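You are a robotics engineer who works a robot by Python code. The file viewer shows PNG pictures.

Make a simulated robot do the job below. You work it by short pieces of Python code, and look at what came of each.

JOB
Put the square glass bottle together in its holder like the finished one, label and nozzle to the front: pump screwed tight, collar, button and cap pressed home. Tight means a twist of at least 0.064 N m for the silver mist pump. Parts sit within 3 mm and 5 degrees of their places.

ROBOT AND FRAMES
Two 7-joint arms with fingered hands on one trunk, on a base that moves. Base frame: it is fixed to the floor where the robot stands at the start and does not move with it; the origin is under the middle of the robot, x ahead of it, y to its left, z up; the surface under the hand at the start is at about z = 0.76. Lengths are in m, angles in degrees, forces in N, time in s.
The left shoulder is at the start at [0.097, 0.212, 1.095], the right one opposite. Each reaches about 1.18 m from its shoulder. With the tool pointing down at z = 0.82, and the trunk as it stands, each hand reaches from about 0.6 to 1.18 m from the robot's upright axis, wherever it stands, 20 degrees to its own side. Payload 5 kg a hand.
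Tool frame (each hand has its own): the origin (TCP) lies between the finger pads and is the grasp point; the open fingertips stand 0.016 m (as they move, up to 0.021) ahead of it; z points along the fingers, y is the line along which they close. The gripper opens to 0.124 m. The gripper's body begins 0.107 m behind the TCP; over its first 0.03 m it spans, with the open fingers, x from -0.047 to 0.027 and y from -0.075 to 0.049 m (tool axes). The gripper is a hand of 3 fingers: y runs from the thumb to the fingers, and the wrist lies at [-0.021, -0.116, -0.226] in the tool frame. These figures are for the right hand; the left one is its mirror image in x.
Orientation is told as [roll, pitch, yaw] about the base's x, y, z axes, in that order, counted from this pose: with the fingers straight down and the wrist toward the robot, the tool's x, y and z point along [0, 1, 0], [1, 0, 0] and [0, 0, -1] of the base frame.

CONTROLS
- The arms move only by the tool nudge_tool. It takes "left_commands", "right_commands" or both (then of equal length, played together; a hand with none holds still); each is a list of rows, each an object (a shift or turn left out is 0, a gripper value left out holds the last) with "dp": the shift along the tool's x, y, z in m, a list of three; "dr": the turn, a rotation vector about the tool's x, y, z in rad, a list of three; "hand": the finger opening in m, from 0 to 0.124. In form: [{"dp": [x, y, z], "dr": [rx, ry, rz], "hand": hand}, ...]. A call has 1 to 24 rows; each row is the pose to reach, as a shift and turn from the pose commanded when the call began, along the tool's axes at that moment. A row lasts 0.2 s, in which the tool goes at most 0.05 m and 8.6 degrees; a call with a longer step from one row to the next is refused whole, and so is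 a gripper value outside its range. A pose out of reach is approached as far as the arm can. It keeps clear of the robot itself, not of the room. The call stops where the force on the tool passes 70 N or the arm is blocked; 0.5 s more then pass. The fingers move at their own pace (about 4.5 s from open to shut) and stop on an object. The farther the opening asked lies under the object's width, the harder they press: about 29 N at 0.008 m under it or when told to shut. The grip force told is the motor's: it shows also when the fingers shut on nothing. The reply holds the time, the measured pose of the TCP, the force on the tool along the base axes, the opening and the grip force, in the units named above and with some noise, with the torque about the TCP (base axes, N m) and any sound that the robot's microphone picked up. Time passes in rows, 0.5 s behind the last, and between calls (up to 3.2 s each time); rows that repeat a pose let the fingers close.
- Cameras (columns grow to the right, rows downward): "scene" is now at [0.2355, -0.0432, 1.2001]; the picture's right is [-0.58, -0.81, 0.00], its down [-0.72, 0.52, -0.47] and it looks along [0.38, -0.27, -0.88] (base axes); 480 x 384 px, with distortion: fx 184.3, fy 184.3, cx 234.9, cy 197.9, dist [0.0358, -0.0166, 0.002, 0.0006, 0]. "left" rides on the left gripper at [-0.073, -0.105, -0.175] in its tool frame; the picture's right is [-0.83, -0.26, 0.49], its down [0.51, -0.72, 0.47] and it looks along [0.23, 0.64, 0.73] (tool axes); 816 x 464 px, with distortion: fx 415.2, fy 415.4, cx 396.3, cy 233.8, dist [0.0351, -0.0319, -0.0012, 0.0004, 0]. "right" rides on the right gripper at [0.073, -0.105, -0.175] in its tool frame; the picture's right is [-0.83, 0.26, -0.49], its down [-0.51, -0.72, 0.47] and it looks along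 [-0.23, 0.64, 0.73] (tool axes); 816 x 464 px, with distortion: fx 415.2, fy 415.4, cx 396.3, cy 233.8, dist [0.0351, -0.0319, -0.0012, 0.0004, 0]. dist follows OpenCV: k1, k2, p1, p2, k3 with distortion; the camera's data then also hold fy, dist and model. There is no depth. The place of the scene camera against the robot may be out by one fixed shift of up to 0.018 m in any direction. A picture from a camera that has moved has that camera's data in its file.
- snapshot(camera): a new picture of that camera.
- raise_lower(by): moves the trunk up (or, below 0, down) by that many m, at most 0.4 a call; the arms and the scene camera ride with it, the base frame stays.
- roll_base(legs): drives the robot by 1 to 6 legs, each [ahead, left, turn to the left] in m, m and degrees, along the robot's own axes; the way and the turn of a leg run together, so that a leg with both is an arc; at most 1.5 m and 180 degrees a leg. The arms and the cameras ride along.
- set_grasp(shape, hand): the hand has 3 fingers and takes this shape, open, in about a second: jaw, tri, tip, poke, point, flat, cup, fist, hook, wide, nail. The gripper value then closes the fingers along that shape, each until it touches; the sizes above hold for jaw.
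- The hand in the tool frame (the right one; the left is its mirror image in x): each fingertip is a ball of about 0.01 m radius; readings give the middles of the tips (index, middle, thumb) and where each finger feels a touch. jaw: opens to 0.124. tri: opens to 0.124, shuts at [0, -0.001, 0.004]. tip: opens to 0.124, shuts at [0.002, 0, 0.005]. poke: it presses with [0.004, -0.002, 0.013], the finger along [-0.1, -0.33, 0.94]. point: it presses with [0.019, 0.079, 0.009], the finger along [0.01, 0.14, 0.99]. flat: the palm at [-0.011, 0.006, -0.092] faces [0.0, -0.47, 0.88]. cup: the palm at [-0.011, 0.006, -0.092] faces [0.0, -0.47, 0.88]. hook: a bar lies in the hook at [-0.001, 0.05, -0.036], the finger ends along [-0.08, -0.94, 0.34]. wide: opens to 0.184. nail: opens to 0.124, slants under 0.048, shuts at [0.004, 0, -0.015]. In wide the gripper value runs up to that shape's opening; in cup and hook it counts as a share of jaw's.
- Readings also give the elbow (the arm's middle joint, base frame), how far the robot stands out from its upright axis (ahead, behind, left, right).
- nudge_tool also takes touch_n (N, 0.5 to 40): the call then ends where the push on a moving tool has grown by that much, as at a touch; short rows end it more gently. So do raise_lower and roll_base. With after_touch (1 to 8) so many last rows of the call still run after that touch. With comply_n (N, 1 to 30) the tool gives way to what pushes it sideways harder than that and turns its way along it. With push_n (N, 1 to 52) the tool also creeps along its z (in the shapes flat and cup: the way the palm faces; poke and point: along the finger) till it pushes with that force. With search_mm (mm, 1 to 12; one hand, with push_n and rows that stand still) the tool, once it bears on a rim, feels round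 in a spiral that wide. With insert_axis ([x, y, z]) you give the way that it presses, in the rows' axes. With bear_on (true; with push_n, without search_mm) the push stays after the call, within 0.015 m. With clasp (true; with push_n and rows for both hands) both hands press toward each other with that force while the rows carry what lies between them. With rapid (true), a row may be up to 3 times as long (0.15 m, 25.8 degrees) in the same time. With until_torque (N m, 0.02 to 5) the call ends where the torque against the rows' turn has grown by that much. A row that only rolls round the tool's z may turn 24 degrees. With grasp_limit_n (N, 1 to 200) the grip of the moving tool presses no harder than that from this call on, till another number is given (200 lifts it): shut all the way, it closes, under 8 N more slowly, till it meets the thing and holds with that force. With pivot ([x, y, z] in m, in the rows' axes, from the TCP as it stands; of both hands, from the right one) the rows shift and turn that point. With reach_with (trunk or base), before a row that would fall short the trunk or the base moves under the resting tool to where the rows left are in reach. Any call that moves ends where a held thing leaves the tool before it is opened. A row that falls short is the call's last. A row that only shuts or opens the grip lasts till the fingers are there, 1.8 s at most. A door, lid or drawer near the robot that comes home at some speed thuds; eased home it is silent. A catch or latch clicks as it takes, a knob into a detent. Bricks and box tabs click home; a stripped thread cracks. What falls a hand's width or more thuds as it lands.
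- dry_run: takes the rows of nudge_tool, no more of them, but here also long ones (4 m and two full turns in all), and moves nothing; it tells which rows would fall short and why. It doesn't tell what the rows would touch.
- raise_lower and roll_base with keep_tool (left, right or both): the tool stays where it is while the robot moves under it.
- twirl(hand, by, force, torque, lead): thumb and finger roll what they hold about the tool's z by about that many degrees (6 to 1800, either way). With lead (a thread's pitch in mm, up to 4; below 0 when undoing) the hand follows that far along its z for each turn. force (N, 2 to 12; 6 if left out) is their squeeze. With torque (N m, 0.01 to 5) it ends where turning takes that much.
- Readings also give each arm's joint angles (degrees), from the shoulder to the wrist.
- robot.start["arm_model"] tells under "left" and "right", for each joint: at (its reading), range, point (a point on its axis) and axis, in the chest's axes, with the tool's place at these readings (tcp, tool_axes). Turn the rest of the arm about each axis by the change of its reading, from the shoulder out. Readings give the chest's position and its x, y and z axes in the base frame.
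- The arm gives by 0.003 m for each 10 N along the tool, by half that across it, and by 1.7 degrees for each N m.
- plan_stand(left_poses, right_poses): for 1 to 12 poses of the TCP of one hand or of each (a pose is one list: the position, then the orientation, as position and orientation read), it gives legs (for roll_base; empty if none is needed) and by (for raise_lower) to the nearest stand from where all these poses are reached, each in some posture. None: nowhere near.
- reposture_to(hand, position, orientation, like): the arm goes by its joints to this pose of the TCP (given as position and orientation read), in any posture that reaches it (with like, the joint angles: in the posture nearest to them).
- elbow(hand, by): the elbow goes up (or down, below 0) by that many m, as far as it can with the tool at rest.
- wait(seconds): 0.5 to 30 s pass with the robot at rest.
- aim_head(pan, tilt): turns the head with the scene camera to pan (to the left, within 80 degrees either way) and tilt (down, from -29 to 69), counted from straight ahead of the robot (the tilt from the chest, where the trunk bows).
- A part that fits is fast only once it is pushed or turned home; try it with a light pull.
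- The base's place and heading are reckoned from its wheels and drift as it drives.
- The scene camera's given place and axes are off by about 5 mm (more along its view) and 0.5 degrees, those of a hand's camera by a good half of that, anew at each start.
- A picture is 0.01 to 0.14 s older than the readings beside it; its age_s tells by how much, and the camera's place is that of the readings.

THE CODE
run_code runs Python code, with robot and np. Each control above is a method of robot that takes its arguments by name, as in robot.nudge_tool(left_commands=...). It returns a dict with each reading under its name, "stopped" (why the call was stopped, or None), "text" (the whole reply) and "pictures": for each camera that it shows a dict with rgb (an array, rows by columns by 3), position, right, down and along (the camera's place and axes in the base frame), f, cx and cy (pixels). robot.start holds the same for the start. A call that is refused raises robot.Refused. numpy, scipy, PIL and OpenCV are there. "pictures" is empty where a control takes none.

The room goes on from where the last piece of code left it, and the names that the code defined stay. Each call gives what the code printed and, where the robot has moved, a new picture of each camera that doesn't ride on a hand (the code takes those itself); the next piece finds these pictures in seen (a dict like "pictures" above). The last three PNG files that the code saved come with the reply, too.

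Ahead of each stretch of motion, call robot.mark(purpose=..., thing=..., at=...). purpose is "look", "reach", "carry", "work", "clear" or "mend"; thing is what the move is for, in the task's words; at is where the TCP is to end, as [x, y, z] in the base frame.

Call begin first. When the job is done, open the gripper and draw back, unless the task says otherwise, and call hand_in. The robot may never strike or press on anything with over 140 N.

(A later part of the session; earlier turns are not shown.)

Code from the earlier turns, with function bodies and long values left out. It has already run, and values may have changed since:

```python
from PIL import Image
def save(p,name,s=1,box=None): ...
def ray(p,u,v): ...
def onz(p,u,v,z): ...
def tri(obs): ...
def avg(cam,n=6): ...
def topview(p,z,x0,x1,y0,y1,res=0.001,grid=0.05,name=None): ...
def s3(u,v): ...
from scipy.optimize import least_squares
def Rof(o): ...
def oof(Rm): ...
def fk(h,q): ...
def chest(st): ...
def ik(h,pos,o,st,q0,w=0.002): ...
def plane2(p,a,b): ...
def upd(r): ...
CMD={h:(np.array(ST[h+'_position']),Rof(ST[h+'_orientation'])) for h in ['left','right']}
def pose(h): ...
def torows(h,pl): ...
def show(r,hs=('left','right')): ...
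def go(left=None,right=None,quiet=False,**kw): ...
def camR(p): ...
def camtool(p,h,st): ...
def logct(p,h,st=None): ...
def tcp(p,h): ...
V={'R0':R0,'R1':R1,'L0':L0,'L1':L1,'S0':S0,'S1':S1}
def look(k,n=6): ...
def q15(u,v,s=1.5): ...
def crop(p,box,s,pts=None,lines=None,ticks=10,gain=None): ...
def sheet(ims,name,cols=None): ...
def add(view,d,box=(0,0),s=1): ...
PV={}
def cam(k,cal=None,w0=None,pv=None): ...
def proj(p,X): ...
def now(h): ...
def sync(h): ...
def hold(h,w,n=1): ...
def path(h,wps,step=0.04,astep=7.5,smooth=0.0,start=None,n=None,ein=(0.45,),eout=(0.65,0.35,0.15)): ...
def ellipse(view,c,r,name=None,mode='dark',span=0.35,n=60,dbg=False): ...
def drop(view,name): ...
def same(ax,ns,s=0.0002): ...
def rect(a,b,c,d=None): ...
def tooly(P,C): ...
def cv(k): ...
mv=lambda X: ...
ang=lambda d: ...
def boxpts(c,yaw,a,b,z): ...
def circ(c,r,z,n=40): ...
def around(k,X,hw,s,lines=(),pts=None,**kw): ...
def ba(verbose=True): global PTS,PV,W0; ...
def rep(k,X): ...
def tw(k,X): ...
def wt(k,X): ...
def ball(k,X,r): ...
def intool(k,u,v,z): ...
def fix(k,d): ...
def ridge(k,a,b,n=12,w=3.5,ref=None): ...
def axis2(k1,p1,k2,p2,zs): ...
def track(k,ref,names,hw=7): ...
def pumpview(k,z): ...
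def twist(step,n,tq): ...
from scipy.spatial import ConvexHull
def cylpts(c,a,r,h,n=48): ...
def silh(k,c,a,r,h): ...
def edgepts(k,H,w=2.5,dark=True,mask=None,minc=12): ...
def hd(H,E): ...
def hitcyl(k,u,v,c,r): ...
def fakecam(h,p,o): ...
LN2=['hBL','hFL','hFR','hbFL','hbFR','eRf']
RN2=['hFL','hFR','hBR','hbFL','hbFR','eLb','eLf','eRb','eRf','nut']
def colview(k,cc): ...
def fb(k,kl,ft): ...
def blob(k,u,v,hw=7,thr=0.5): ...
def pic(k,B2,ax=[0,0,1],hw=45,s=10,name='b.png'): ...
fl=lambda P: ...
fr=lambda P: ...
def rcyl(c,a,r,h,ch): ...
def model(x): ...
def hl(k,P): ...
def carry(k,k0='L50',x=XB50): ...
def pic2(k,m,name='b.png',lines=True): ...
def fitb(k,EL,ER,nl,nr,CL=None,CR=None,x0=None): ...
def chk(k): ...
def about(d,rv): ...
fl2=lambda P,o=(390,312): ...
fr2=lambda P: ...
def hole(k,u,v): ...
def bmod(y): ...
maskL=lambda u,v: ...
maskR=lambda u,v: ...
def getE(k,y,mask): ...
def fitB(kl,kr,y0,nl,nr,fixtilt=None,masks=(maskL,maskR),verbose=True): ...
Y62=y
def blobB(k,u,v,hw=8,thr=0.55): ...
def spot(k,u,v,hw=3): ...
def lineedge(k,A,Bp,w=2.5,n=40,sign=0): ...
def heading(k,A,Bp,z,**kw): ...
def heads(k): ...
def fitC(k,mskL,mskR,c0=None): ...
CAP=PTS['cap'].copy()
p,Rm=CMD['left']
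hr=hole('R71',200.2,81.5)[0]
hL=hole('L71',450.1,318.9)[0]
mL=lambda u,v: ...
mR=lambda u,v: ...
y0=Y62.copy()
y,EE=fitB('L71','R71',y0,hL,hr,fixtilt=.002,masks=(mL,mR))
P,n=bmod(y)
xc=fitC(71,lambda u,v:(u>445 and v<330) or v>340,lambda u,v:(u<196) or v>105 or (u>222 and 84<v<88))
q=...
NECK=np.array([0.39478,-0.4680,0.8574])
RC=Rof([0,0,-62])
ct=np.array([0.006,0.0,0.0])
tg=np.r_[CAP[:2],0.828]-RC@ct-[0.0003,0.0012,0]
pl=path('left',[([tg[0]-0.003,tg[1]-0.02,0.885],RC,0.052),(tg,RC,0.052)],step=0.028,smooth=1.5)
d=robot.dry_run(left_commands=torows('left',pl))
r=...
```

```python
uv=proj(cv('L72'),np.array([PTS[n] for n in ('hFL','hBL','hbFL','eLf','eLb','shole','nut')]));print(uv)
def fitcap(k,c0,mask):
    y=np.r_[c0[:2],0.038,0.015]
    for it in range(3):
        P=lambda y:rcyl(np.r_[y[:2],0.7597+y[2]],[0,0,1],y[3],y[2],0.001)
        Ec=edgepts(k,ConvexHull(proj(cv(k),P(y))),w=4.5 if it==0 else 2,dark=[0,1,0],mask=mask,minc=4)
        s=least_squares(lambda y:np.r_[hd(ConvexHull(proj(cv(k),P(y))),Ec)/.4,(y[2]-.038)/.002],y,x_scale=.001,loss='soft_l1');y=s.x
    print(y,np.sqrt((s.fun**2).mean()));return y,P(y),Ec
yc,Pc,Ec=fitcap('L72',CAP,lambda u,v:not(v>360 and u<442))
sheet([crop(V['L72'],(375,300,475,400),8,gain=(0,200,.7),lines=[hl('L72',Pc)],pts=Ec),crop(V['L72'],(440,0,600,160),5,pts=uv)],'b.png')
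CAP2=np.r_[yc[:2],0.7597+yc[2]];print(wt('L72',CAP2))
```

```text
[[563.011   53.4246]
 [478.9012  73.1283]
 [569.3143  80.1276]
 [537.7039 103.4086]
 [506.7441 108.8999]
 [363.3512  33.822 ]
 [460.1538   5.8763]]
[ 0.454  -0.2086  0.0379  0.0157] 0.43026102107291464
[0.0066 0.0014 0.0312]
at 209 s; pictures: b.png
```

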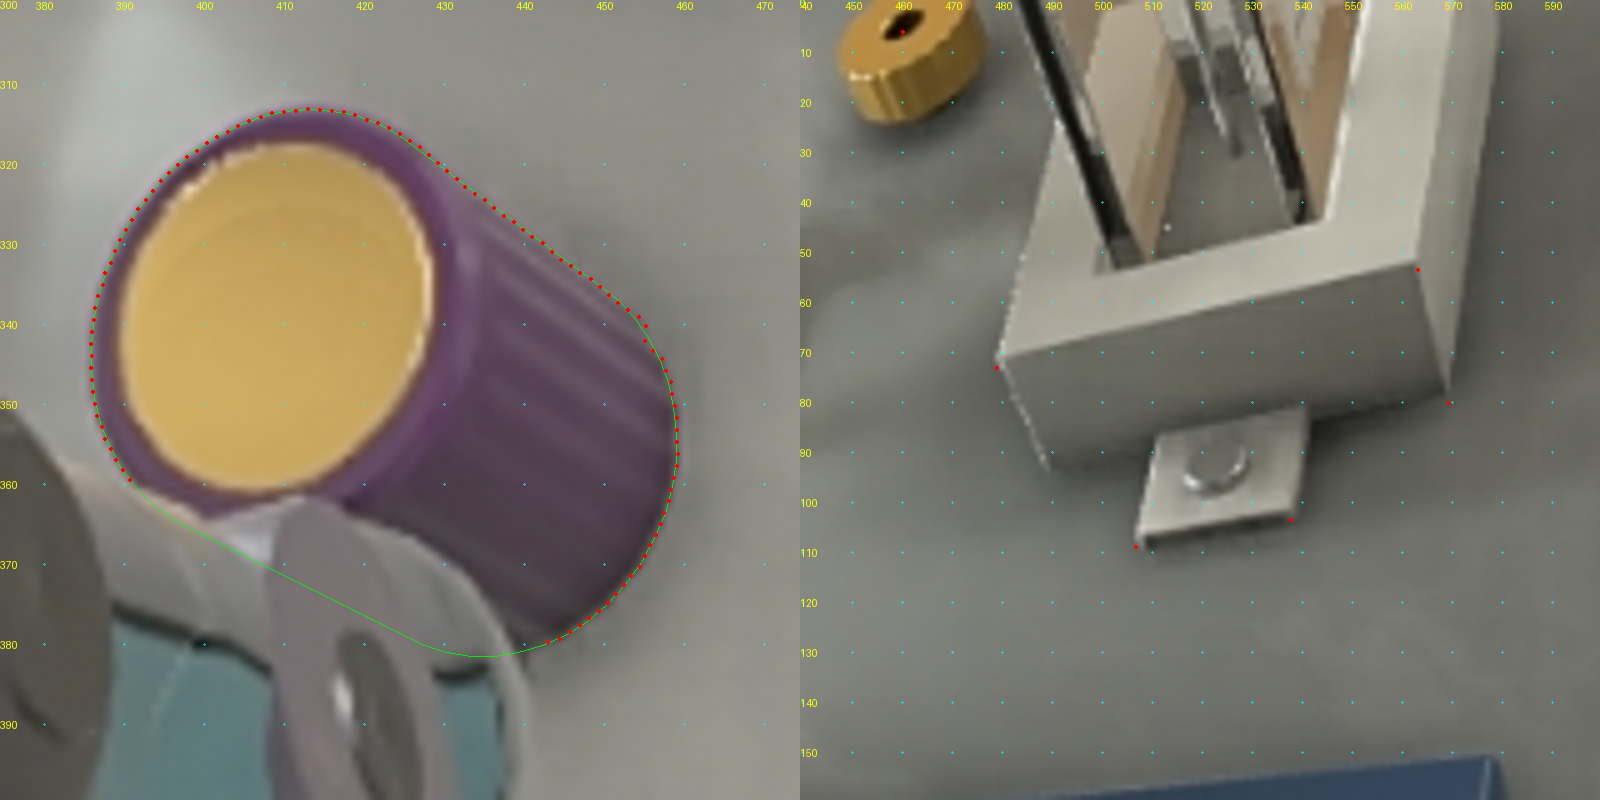

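```python
p,Rm=CMD['left'];q=p+Rm@np.array([0.0014,0.0008,0.0367])
pl=path('left',[(p+Rm@np.array([0.0014,0.0008,0.014]),Rm,0.044),(q,Rm,0.044)],step=0.011,smooth=.5)
r=go(left=pl,quiet=True);print(r['stopped'],r['left_force'],r['left_elbow'],r.get('left_touch'))
look(73,n=3)
if not r['stopped'] and np.linalg.norm(r['left_force'])<3:
    r=go(left=hold('left',0.0,4),grasp_limit_n=26)
    look(74)
    sheet([crop(V['L73'],(345,255,455,375),7,gain=(0,200,.7),lines=[hl('L73',Pc)]),crop(V['L74'],(345,255,455,375),7,gain=(0,200,.7),lines=[hl('L74',Pc)])],'b.png')
    print(wt('L74',CAP2))
```

```text
None [0.0, -0.2, -0.2] [0.3197, 0.3336, 0.9837] None
right tcp [ 0.333  -0.6323  0.8775] [0.07 0.29 9.64] cmd [ 0.335 -0.63   0.877] [ 0.  0. 10.]
left tcp [ 0.4493 -0.2105  0.7916] [ -0.34   0.11 -62.15] cmd [ 0.4497 -0.2112  0.7913] [  0.   0. -62.]
t 212.4 stopped: None
   left_position: [0.4501, -0.2096, 0.7919]
   left_orientation: [-0.2, 0.1, -62.1]
   left_force: [0.3, 1.3, 0.0]
   left_mean force: [-0.07, -0.04, 0.27]
   left_moment: [-0.01, -0.02, -0.04]
   left_width: 0.02
   left_grip_force: 18.4
   left_shape: jaw
   left_fingertips: [[-0.0093, 0.018, 0.0052], [0.0162, 0.0189, 0.0047], [0.0002, -0.0229, 0.0037]]
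   left_touch: [[-0.005, 0.0126, 0.0047], [0.0121, 0.0132, 0.0043], [0.0006, -0.0163, 0.0034]]
   left_joint angles: [110.4, 28.9, -82.1, 112.7, 64.3, -60.8, 23.1]
   left_elbow: [0.3197, 0.3336, 0.9837]
   left joints allow a turn about the tool's z of: [190.0, -140.0]
   robot x, y, heading: [-0.2004, -0.0735, -0.1]
   chest position: [-0.1178, -0.0777, 1.1053]
right tcp [ 0.333  -0.6323  0.8776] [0.07 0.29 9.64] cmd [ 0.335 -0.63   0.877] [ 0.  0. 10.]
left tcp [ 0.4493 -0.2106  0.7917] [ -0.33   0.12 -62.15] cmd [ 0.4497 -0.2112  0.7913] [  0.   0. -62.]
[ 0.0051  0.0004 -0.0059]
at 212 s; pictures: scene, b.png
```

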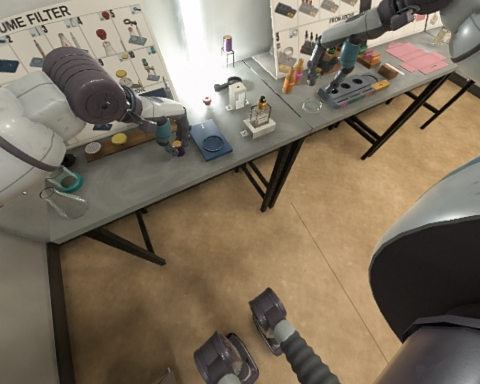

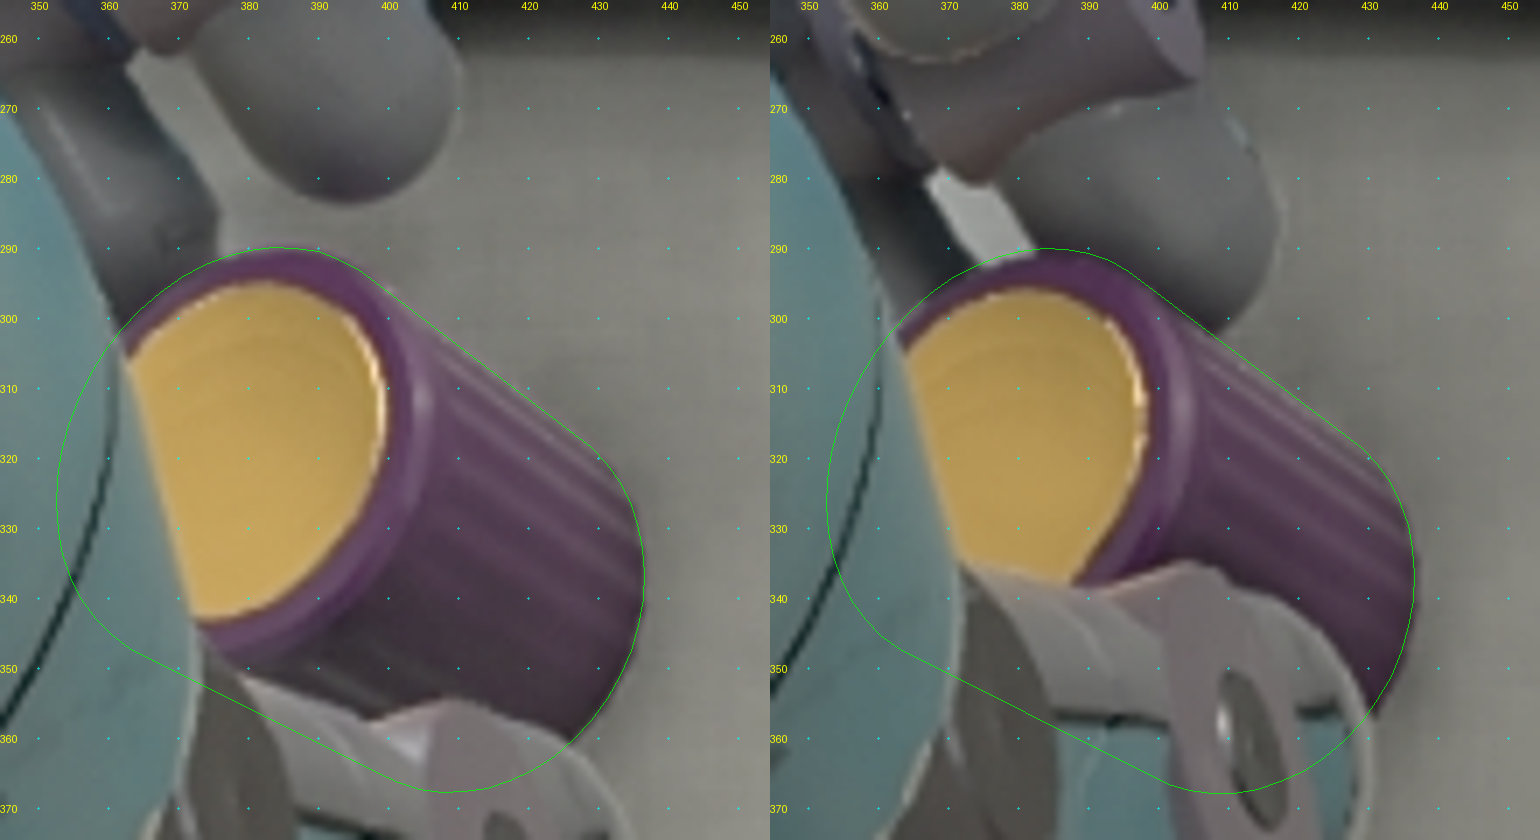

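```python
RC2=Rof([0,0,-66]);cb=np.array([0.0052,0.0,0.032])
tg=np.r_[NECK[:2],0.8745]-RC2@cb-[0.0003,0.0014,0]
robot.mark(purpose='carry',thing='cap',at=[float(tg[0]),float(tg[1]),0.872])
p,Rm=CMD['left']
pl=path('left',[(p+[0,0,0.05],Rm),([0.435,-0.27,0.905],RC),([tg[0]+0.003,tg[1]+0.012,0.93],RC2),(tg+[0,0,0.012],RC2),(tg,RC2)],step=0.026,smooth=1.1,ein=(0.25,0.6))
for q in pl: print(q[0].round(4),oof(q[1]).round(1))
d=robot.dry_run(left_commands=torows('left',pl));print(len(pl),d['text'][:100])
if d['text'].startswith('every row'):
    r=go(left=pl)
    look(75);PV['L75']=PV['L71'].copy();track('L75','L71',LN2);track('R75','R71',RN2)
    ct_=tw('L75',[0.0058,-0.0003,-0.006]);cb_=tw('L75',cb);P=rcyl(ct_,ct_-cb_,.0157,.0379,.001);print(ct_,cb_)
    sheet([crop(V['L75'],(345,265,475,395),7,gain=(0,200,.7),lines=[hl('L75',P)]),crop(V['R75'],(150,0,280,130),7,gain=(0,220,.7),lines=[hl('R75',P)])],'b.png')
```

```text
[ 0.4497 -0.2112  0.7978] [  0.   0. -62.]
[ 0.4497 -0.2112  0.8133] [  0.   0. -62.]
[ 0.4485 -0.2159  0.8373] [  0.   0. -62.]
[ 0.4456 -0.2275  0.8584] [  0.   0. -62.]
[ 0.4414 -0.2444  0.8773] [  0.   0. -62.]
[ 0.4369 -0.2627  0.8943] [  0.   0. -62.]
[ 0.4319 -0.2839  0.9052] [  0.    0.  -62.3]
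[ 0.4265 -0.3082  0.91  ] [  0.    0.  -62.8]
[ 0.4209 -0.3333  0.9133] [  0.    0.  -63.3]
[ 0.4153 -0.3584  0.9167] [  0.    0.  -63.9]
[ 0.4097 -0.3834  0.92  ] [  0.    0.  -64.4]
[ 0.4041 -0.4085  0.9233] [  0.    0.  -64.9]
[ 0.3985 -0.4335  0.9264] [  0.    0.  -65.5]
[ 0.3935 -0.4556  0.9233] [  0.   0. -66.]
[ 0.3905 -0.4686  0.9181] [  0.   0. -66.]
[ 0.3897 -0.4715  0.9104] [  0.   0. -66.]
[ 0.3897 -0.4715  0.9065] [  0.   0. -66.]
17 every row is in reach
left fingertips at the last pose, as now bent (base frame): [[0.39, -0.491, 0.
t 216.1 stopped: None
   left_position: [0.3915, -0.4711, 0.907]
   left_orientation: [0.3, 0.2, -66.1]
   left_force: [0.2, -0.3, -0.2]
   left_moment: [0.0, -0.03, 0.0]
   left_width: 0.0196
   left_grip_force: 18.2
   left_shape: jaw
   left_fingertips: [[-0.0092, 0.0164, 0.0053], [0.0159, 0.0196, 0.0054], [0.0002, -0.0229, 0.0037]]
   left_touch: [[-0.0047, 0.0117, 0.0045], [0.0109, 0.0138, 0.0049], [0.0008, -0.0168, 0.0045]]
   left_joint angles: [124.0, -1.9, -83.6, 94.7, 69.1, -65.1, 33.6]
   left_elbow: [0.3792, 0.0807, 1.0839]
   left joints allow a turn about the tool's z of: [110.0, -100.0]
   robot x, y, heading: [-0.2004, -0.0735, -0.1]
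   chest position: [-0.1175, -0.0778, 1.1049]
right tcp [ 0.3332 -0.6324  0.8774] [0.07 0.3  9.64] cmd [ 0.335 -0.63   0.877] [ 0.  0. 10.]
left tcp [ 0.3905 -0.4724  0.9071] [  0.15   0.18 -66.13] cmd [ 0.3897 -0.4715  0.9065] [  0.   0. -66.]
['hBL', 'hFR', 'hbFR', 'eRf'] L75 pose fix [-0.2  1.  -0.3  0.7  0.5  1.1] res [ 0.2  0.3 -0.1  0.3  0.2 -1.3 -0.2  0.3]
['hFL', 'hFR', 'hBR', 'hbFL', 'hbFR', 'eLb', 'eLf', 'eRb', 'eRf', 'nut'] R75 pose fix [ 0.4 -0.1  0.2 -0.3 -0.7 -0.3] res [ 0.   0.  -0.  -0.1  0.  -0.   0.  -0.  -0.1 -0.1  0.1  0.  -0.1  0.
  0.1  0.   0.1  0.2 -0.  -0.1]
[ 0.3954 -0.4686  0.9127] [ 0.395  -0.4689  0.8747]
at 216 s; pictures: scene, b.png
```

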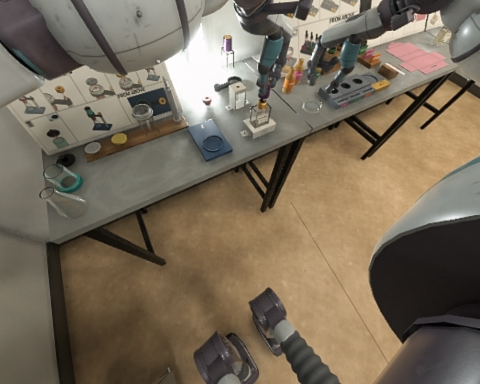

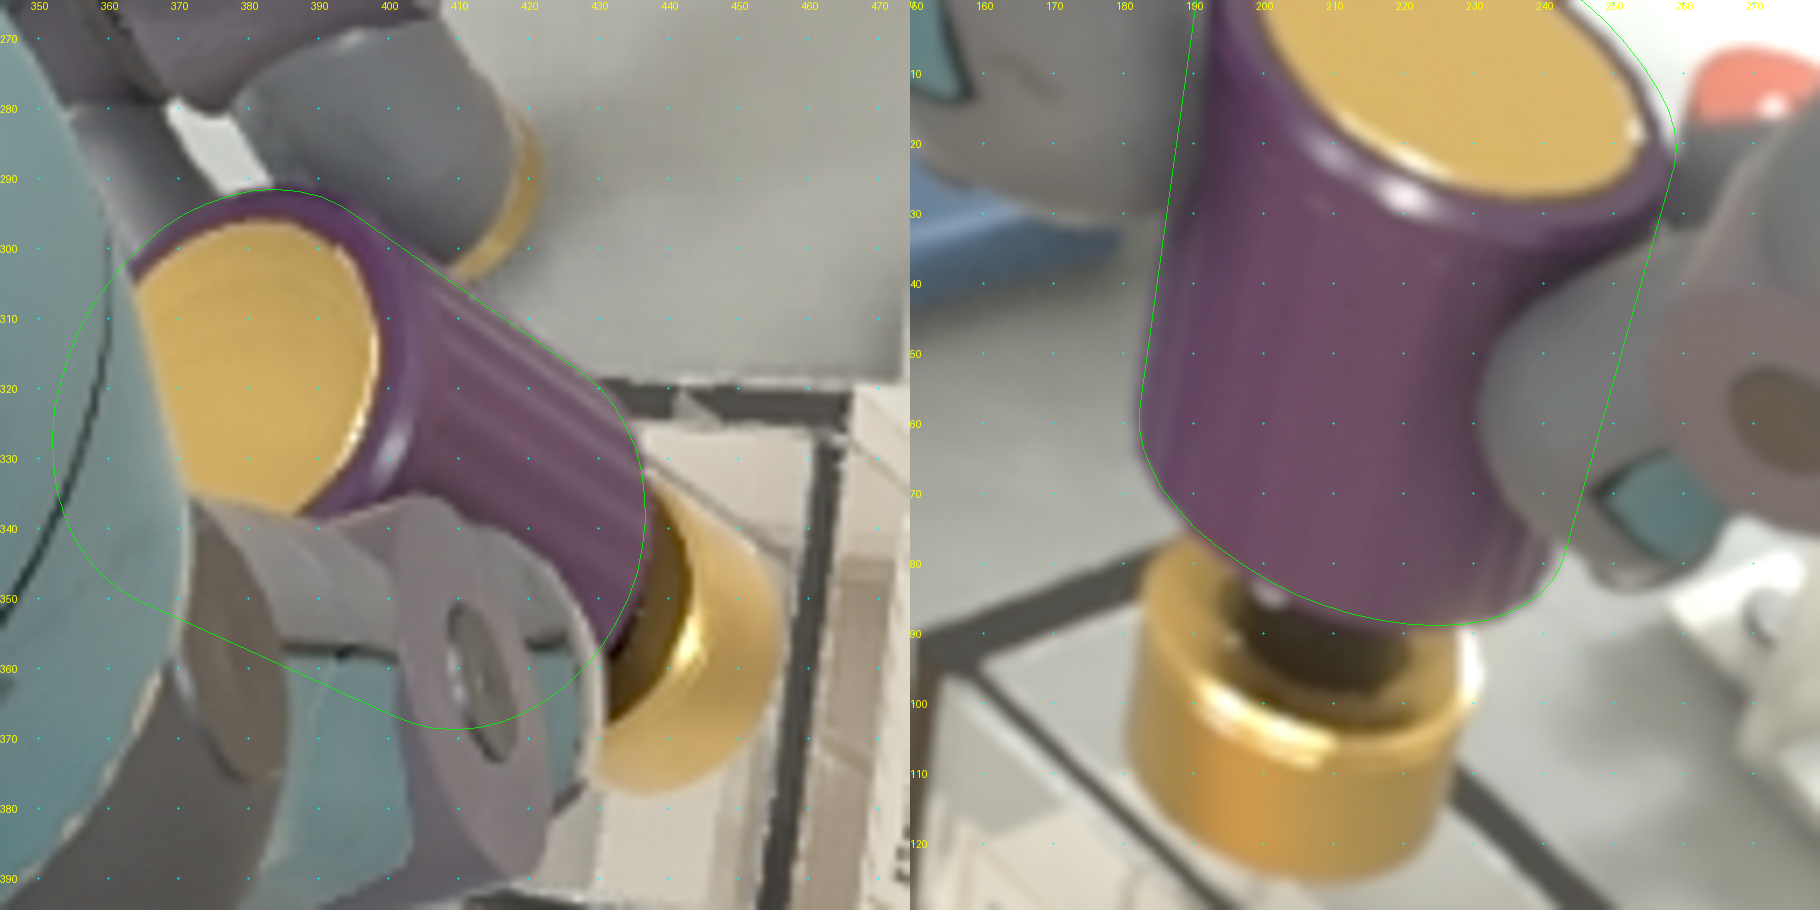

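```python
def capm(y,rg=0.0130,dg=0.0):
    b=y[:3];a=np.r_[y[3:5],1];a/=np.linalg.norm(a);t=b+a*0.0379
    return rcyl(t,a,.0157,.0379,.001),cylpts(t+a*dg,a,rg,0)[0]
y0=np.r_[yc[:2],0.7597,0,0]
Eg=edgepts('L72',ConvexHull(proj(cv('L72'),capm(y0)[1])),w=3,dark=[-.5,-.5,0],minc=8)
s=least_squares(lambda z:hd(ConvexHull(proj(cv('L72'),capm(y0,*z)[1])),Eg),[.013,0],x_scale=.001,loss='soft_l1',f_scale=.4);GZ=s.x;print(GZ,s.fun.std())
def fitcap2(k,y0,mk):
    kk=['L%d'%k,'R%d'%k];y=np.r_[y0,0,0]
    for it in range(3):
        M=capm(y,*GZ);w=3.5 if it==0 else 1.8
        Es={(q,j):edgepts(q,ConvexHull(proj(cv(q),M[j])),w=w,dark=([0,1,0],[-.5,-.5,0])[j],mask=mk[q[0]+str(j)],minc=4) for q in kk for j in (0,1)}
        def res(y):
            M=capm(y,*GZ);return np.r_[np.concatenate([hd(ConvexHull(proj(cv(q),M[j])),e)-(y[5+j] if q[0]=='R' else 0) for (q,j),e in Es.items() if len(e)])/.35,y[5:]/.2]
        s=least_squares(res,y,x_scale=np.array([.001]*3+[.02,.02,.3,.3]),loss='soft_l1');y=s.x
    print('cap bottom',y[:3].round(5),'tilt',np.degrees(y[3:5]).round(2),'bias',y[5:].round(2),'rms',np.sqrt((s.fun**2).mean()).round(2))
    M=capm(y,*GZ);sheet([crop(V[q],bx,7,gain=(0,210,.7),lines=[hl(q,M[0]),hl(q,M[1])],pts=np.vstack([Es[q,0],Es[q,1]])) for q,bx in zip(kk,((345,265,475,395),(150,0,280,130)))],'b.png')
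    return y[:5]
mk={'L0':lambda u,v:(u>410 and v<354) or (366<u<384 and v<300),'L1':lambda u,v:u>366 and v<334 and not(u<373 and v>305),
    'R0':lambda u,v:(u<215 and v>32 and not(195<u and v>80)) or (222<u<240 and v>82) or (u>245 and 3<v<20),'R1':lambda u,v:v>3}
yk=fitcap2(75,np.r_[cb_,0.01,0],mk)
xc=fitC(75,lambda u,v:(u>440 and v>335) or (u>432 and v>370),lambda u,v:(u<187) or v>103,c0=NECK)
print('offset mm',(yk[:3]-xc[:3])*1000,(yk[:3]-NECK)*1000)
```

```text
[0.0126 0.0004] 0.3602125349007729
cap bottom [ 0.3947 -0.4686  0.8742] tilt [ 0.78 -0.7 ] bias [-0.26 -0.01] rms 1.23
collar [ 394.76 -468.01  857.39   12.46] [43, 68] 0.73
offset mm [-0.0755 -0.5903 16.8383] [-0.0918 -0.6021 16.8332]
at 216 s; pictures: b.png
```

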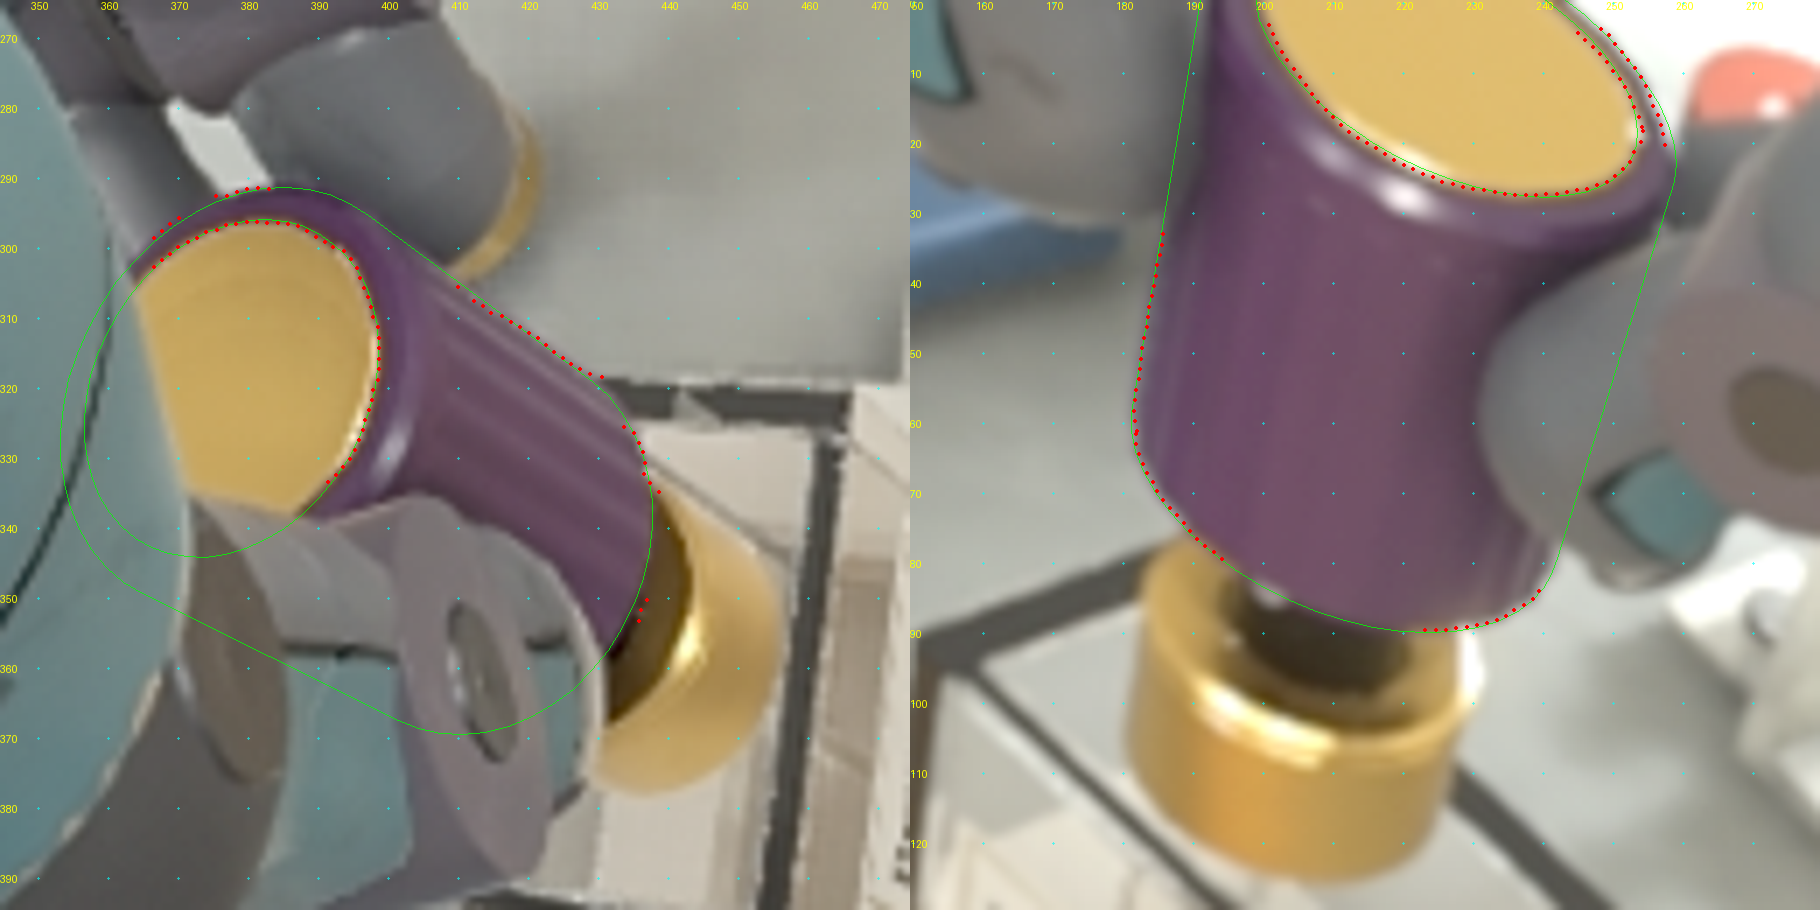

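```python
bbt=wt('L75',yk[:3]);print(bbt)
p,Rm=CMD['left'];piv=p+Rm@bbt
pl=[about(np.array([0.0001,0.0005,-0.0145])*f,np.array([-0.6,-0.7,0])*f) for f in (.12,.4,.68,.87,.96,1)]
r=go(left=pl,quiet=True,touch_n=3);print(r['stopped'],r['left_force'])
look(76);PV['L76']=PV['L75'].copy();track('L76','L75',LN2);track('R76','R71',RN2)
mk={'L0':lambda u,v:(u>410 and v<330) or (366<u<384 and v<300),'L1':lambda u,v:u>366 and v<334 and not(u<373 and v>305),
    'R0':lambda u,v:(u<190 and v>56) or (226<u<236 and v>98) or (u>215 and 3<v<38),'R1':lambda u,v:v>3}
yk=fitcap2(76,np.r_[tw('L76',bbt),0,0],mk)
print('offset mm',(yk[:3]-NECK)*1000,(tw('L76',bbt)-NECK)*1000)
```

```text
[ 0.005  -0.0004  0.0325]
None [0.1, 0.1, -0.6]
right tcp [ 0.333  -0.6324  0.8776] [0.06 0.28 9.64] cmd [ 0.335 -0.63   0.877] [ 0.  0. 10.]
left tcp [ 0.3897 -0.4708  0.8928] [  0.39  -0.33 -66.06] cmd [ 0.3894 -0.4707  0.892 ] [  0.4   -0.83 -66.  ]
['hBL', 'hFL', 'hFR', 'hbFL', 'hbFR', 'eRf'] L76 pose fix [-0.1  1.1  0.4  1.3  0.2  0.2] res [-0.2 -0.  -0.2 -0.2 -0.1 -0.2  0.4  0.5  0.1  0.1  0.  -0. ]
['hFL', 'hFR', 'hBR', 'hbFL', 'hbFR', 'eLb', 'eLf', 'eRb', 'eRf', 'nut'] R76 pose fix [ 0.5 -0.1  0.2 -0.3 -0.8 -0.1] res [ 0.   0.   0.  -0.   0.  -0.   0.  -0.   0.  -0.  -0.   0.   0.   0.
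  0.  -0.   0.  -0.   0.  -0.1]
cap bottom [ 0.3943 -0.467   0.8607] tilt [ 0.15 -0.55] bias [-0.07 -0.24] rms 1.09
offset mm [-0.5136  1.0192  3.2974] [-0.6048  0.9379  3.2265]
at 218 s; pictures: scene, b.png
```

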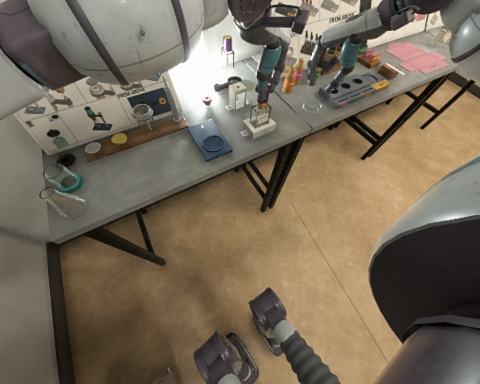

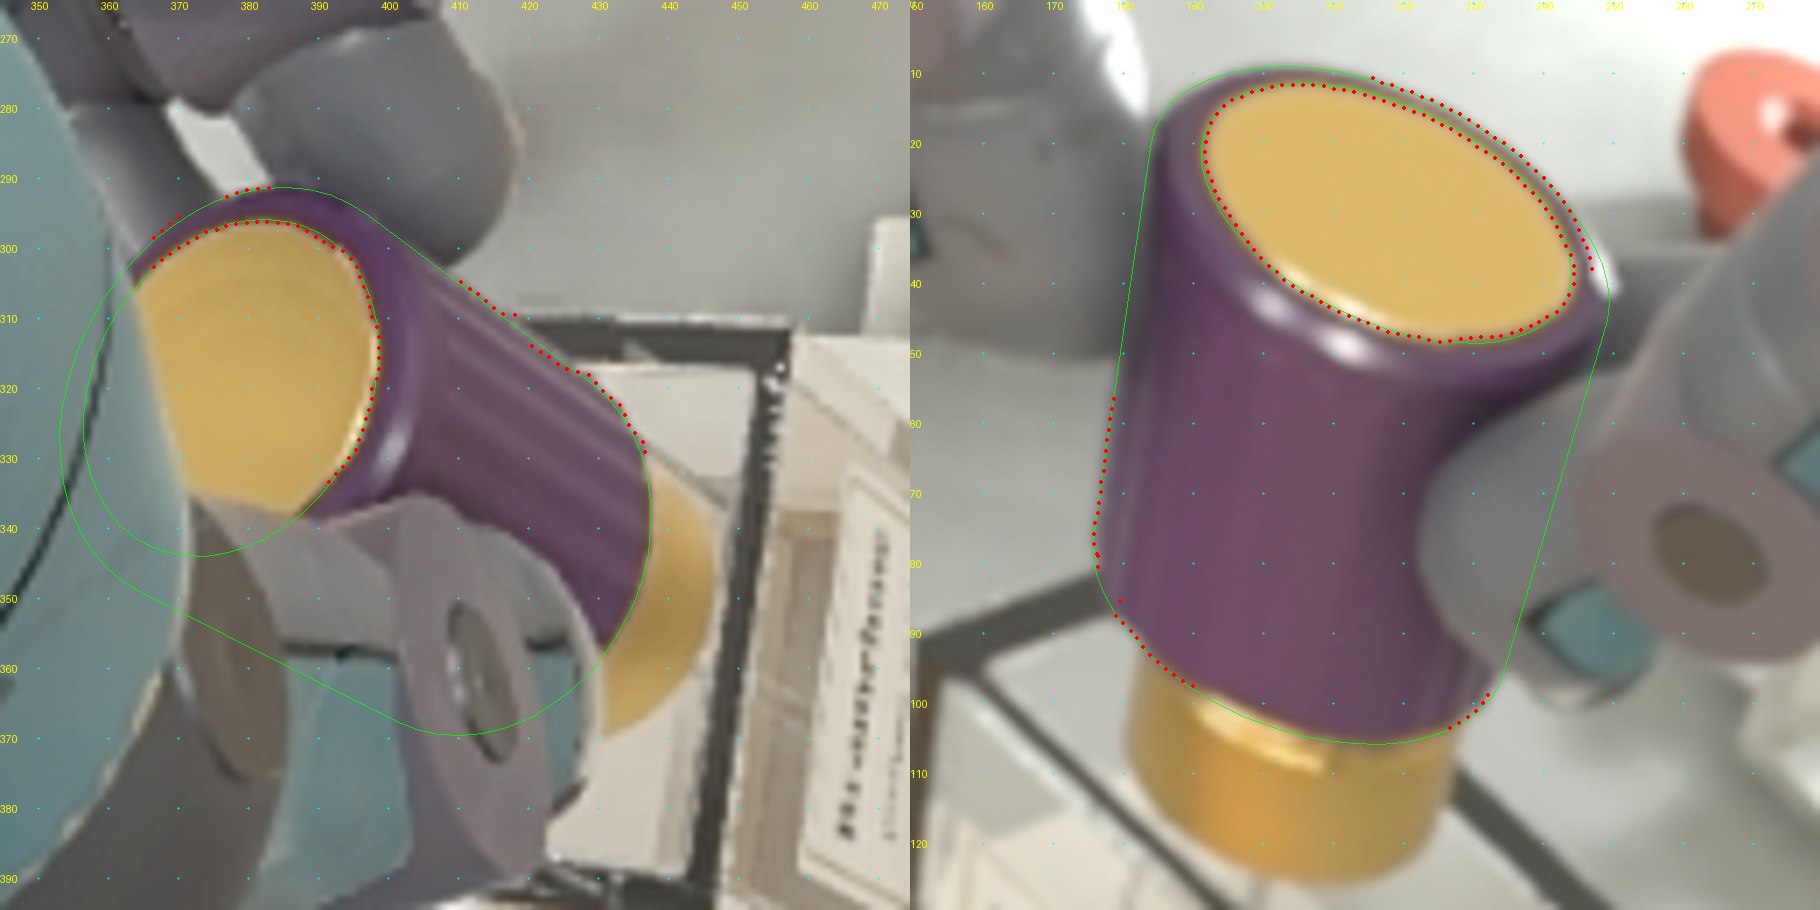

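```python
p,Rm=CMD['left']
r=go(left=[(p+np.array([0.0004,-0.0007,-0.0018])*f,Rm,None) for f in (.5,.9,1)],quiet=True);print(r['stopped'],r['left_force'])
look(77);PV['L77']=PV['L76'].copy();track('L77','L76',LN2);track('R77','R71',RN2)
mk['R0']=lambda u,v:(u<190 and v>60) or (226<u<236 and v>101) or (u>215 and 3<v<40)
yk=fitcap2(77,np.r_[tw('L77',bbt),0,0],mk)
print('offset mm',(yk[:3]-NECK)*1000,(tw('L77',bbt)-NECK)*1000)
```

```text
None [0.0, 0.1, 0.2]
right tcp [ 0.333  -0.6324  0.8776] [0.06 0.28 9.64] cmd [ 0.335 -0.63   0.877] [ 0.  0. 10.]
left tcp [ 0.3906 -0.4707  0.8916] [  0.52  -0.28 -66.13] cmd [ 0.3898 -0.4714  0.8902] [  0.4   -0.83 -66.  ]
['hBL', 'hFL', 'hFR', 'hbFL', 'hbFR', 'eRf'] L77 pose fix [-0.4  0.5 -0.3  0.6  0.6  0.6] res [-0.   0.2  0.1 -0.  -0.2 -0.   0.1 -0.1 -0.   0.1  0.1  0. ]
['hFL', 'hFR', 'hBR', 'hbFL', 'hbFR', 'eLb', 'eLf', 'eRb', 'eRf', 'nut'] R77 pose fix [ 0.5 -0.2  0.1 -0.2 -0.7 -0.2] res [ 0.  -0.   0.1  0.  -0.1 -0.1  0.   0.  -0.  -0.   0.1  0.  -0.   0.
  0.   0.  -0.   0.1  0.  -0.1]
cap bottom [ 0.3949 -0.4675  0.8587] tilt [ 0.18 -0.73] bias [-0.12 -0.28] rms 1.08
offset mm [0.1014 0.4746 1.3181] [0.0694 0.4086 1.3911]
at 218 s; pictures: scene, b.png
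```

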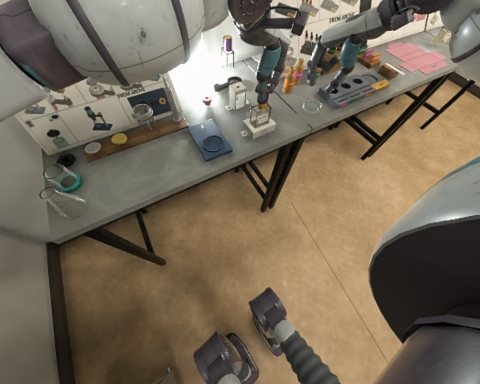

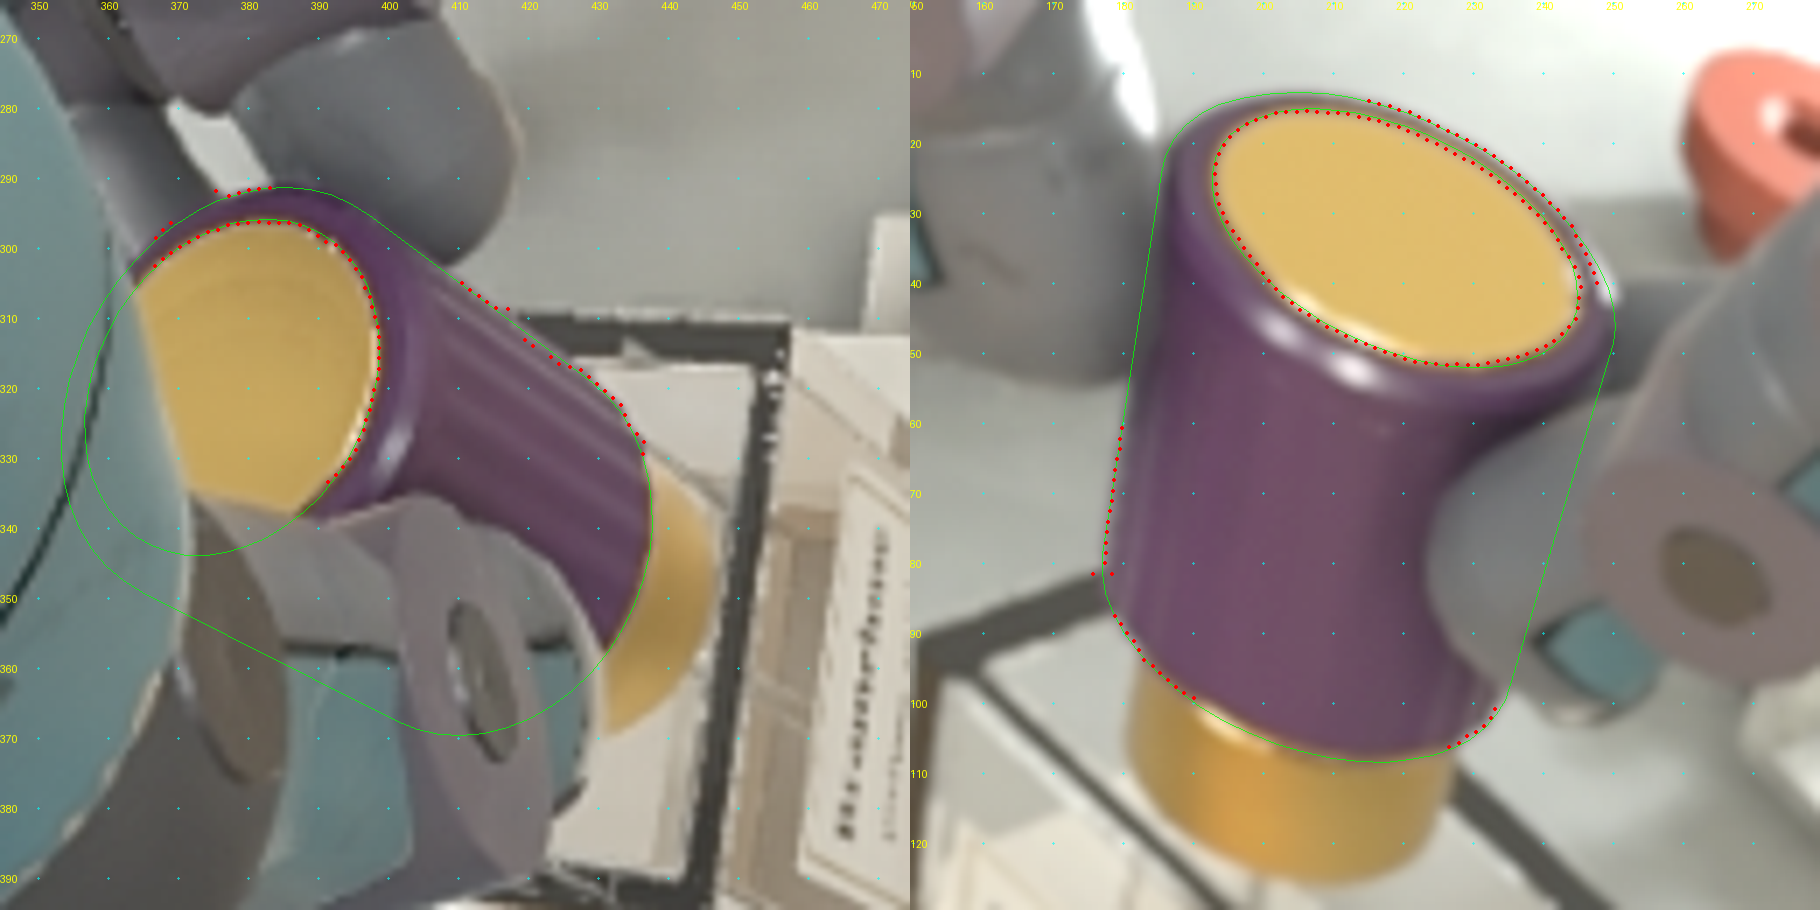

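```python
p,Rm=CMD['left'];P77=p.copy();RCp=Rm.copy()
dz=np.cumsum([.0005,.0007,.0009,.001,.0012,.0015]+[.002]*5+[.0015,.0012,.001,.001,.001])
r=go(left=[(p+[0,-0.0004*min(1,(i+1)/2),-d],Rm,None) for i,d in enumerate(dz)],touch_n=4);print(dz[-1],'heard',r.get('heard'))
look(78);PV['L78']=PV['L77'].copy();track('L78','L77',LN2);track('R78','R71',RN2)
def mkR(k):
    b=tw('L%d'%k,bbt);v0=proj(cv('R%d'%k),b)[0][1]-proj(cv('R77'),[0.3949,-0.4675,0.8587])[0][1]
    return lambda u,v:(u<190 and v>60+v0*1.15) or (222<u<233 and v>101+v0) or (u>205 and 3<v<38+v0*1.2)
mk['R0']=mkR(78)
yk=fitcap2(78,np.r_[tw('L78',bbt),0,0],mk)
print('offset mm',(yk[:3]-NECK)*1000,(tw('L78',bbt)-NECK)*1000)
```

```text
t 221.8 stopped: stopped in row 15 (left hand): the force on the tool changed by as much as was asked; the commanded pose now lies on the row's line, as far along as the tool got
   left_position: [0.3911, -0.4694, 0.8728]
   left_orientation: [0.5, -0.3, -66.0]
   left_force: [0.1, 0.0, 0.0]
   left_moment: [-0.04, 0.0, -0.01]
   left_width: 0.0197
   left_grip_force: 25.1
   left_shape: jaw
   left_fingertips: [[-0.0092, 0.0164, 0.0053], [0.0161, 0.019, 0.005], [-0.0012, -0.0231, 0.0028]]
   left_touch: [[-0.0052, 0.0112, 0.0052], [0.0119, 0.0131, 0.0056], [-0.0001, -0.0162, 0.0042]]
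   left_joint angles: [121.6, -1.5, -85.5, 95.3, 65.9, -63.3, 34.3]
   left_elbow: [0.3765, 0.085, 1.0621]
   left joints allow a turn about the tool's z of: [110.0, -100.0]
   robot x, y, heading: [-0.2004, -0.0735, -0.1]
   chest position: [-0.1178, -0.0776, 1.1049]
   stopped in row 15 (left hand): the force on the tool changed by as much as was asked; the commanded pose now lies on the row's line, as far along as the tool got
0.021500000000000005 heard None
right tcp [ 0.333  -0.6323  0.8776] [0.06 0.29 9.64] cmd [ 0.335 -0.63   0.877] [ 0.  0. 10.]
left tcp [ 0.3921 -0.4696  0.8732] [  0.4   -0.29 -66.  ] cmd [ 0.3911 -0.4694  0.8728] [  0.5  -0.3 -66. ]
['hBL', 'hFL', 'hFR', 'hbFL', 'hbFR', 'eRf'] L78 pose fix [-1.3 -0.4  0.3 -0.3  0.8 -0.9] res [-0.2 -0.2 -0.   0.   0.2 -0.   0.1  0.2  0.1 -0.  -0.1 -0. ]
['hFL', 'hFR', 'hBR', 'hbFL', 'hbFR', 'eLb', 'eLf', 'eRb', 'eRf', 'nut'] R78 pose fix [ 0.5 -0.2  0.2 -0.3 -0.8 -0.2] res [ 0.   0.   0.   0.  -0.  -0.1 -0.   0.   0.  -0.   0.1 -0.  -0.   0.
 -0.   0.  -0.   0.   0.  -0.1]
cap bottom [ 0.3956 -0.4679  0.8414] tilt [-0.85 -0.05] bias [ 0.   -0.19] rms 1.04
offset mm [  0.8563   0.1224 -16.0057] [  0.4994   0.2201 -16.4761]
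at 222 s; pictures: scene, b.png
```

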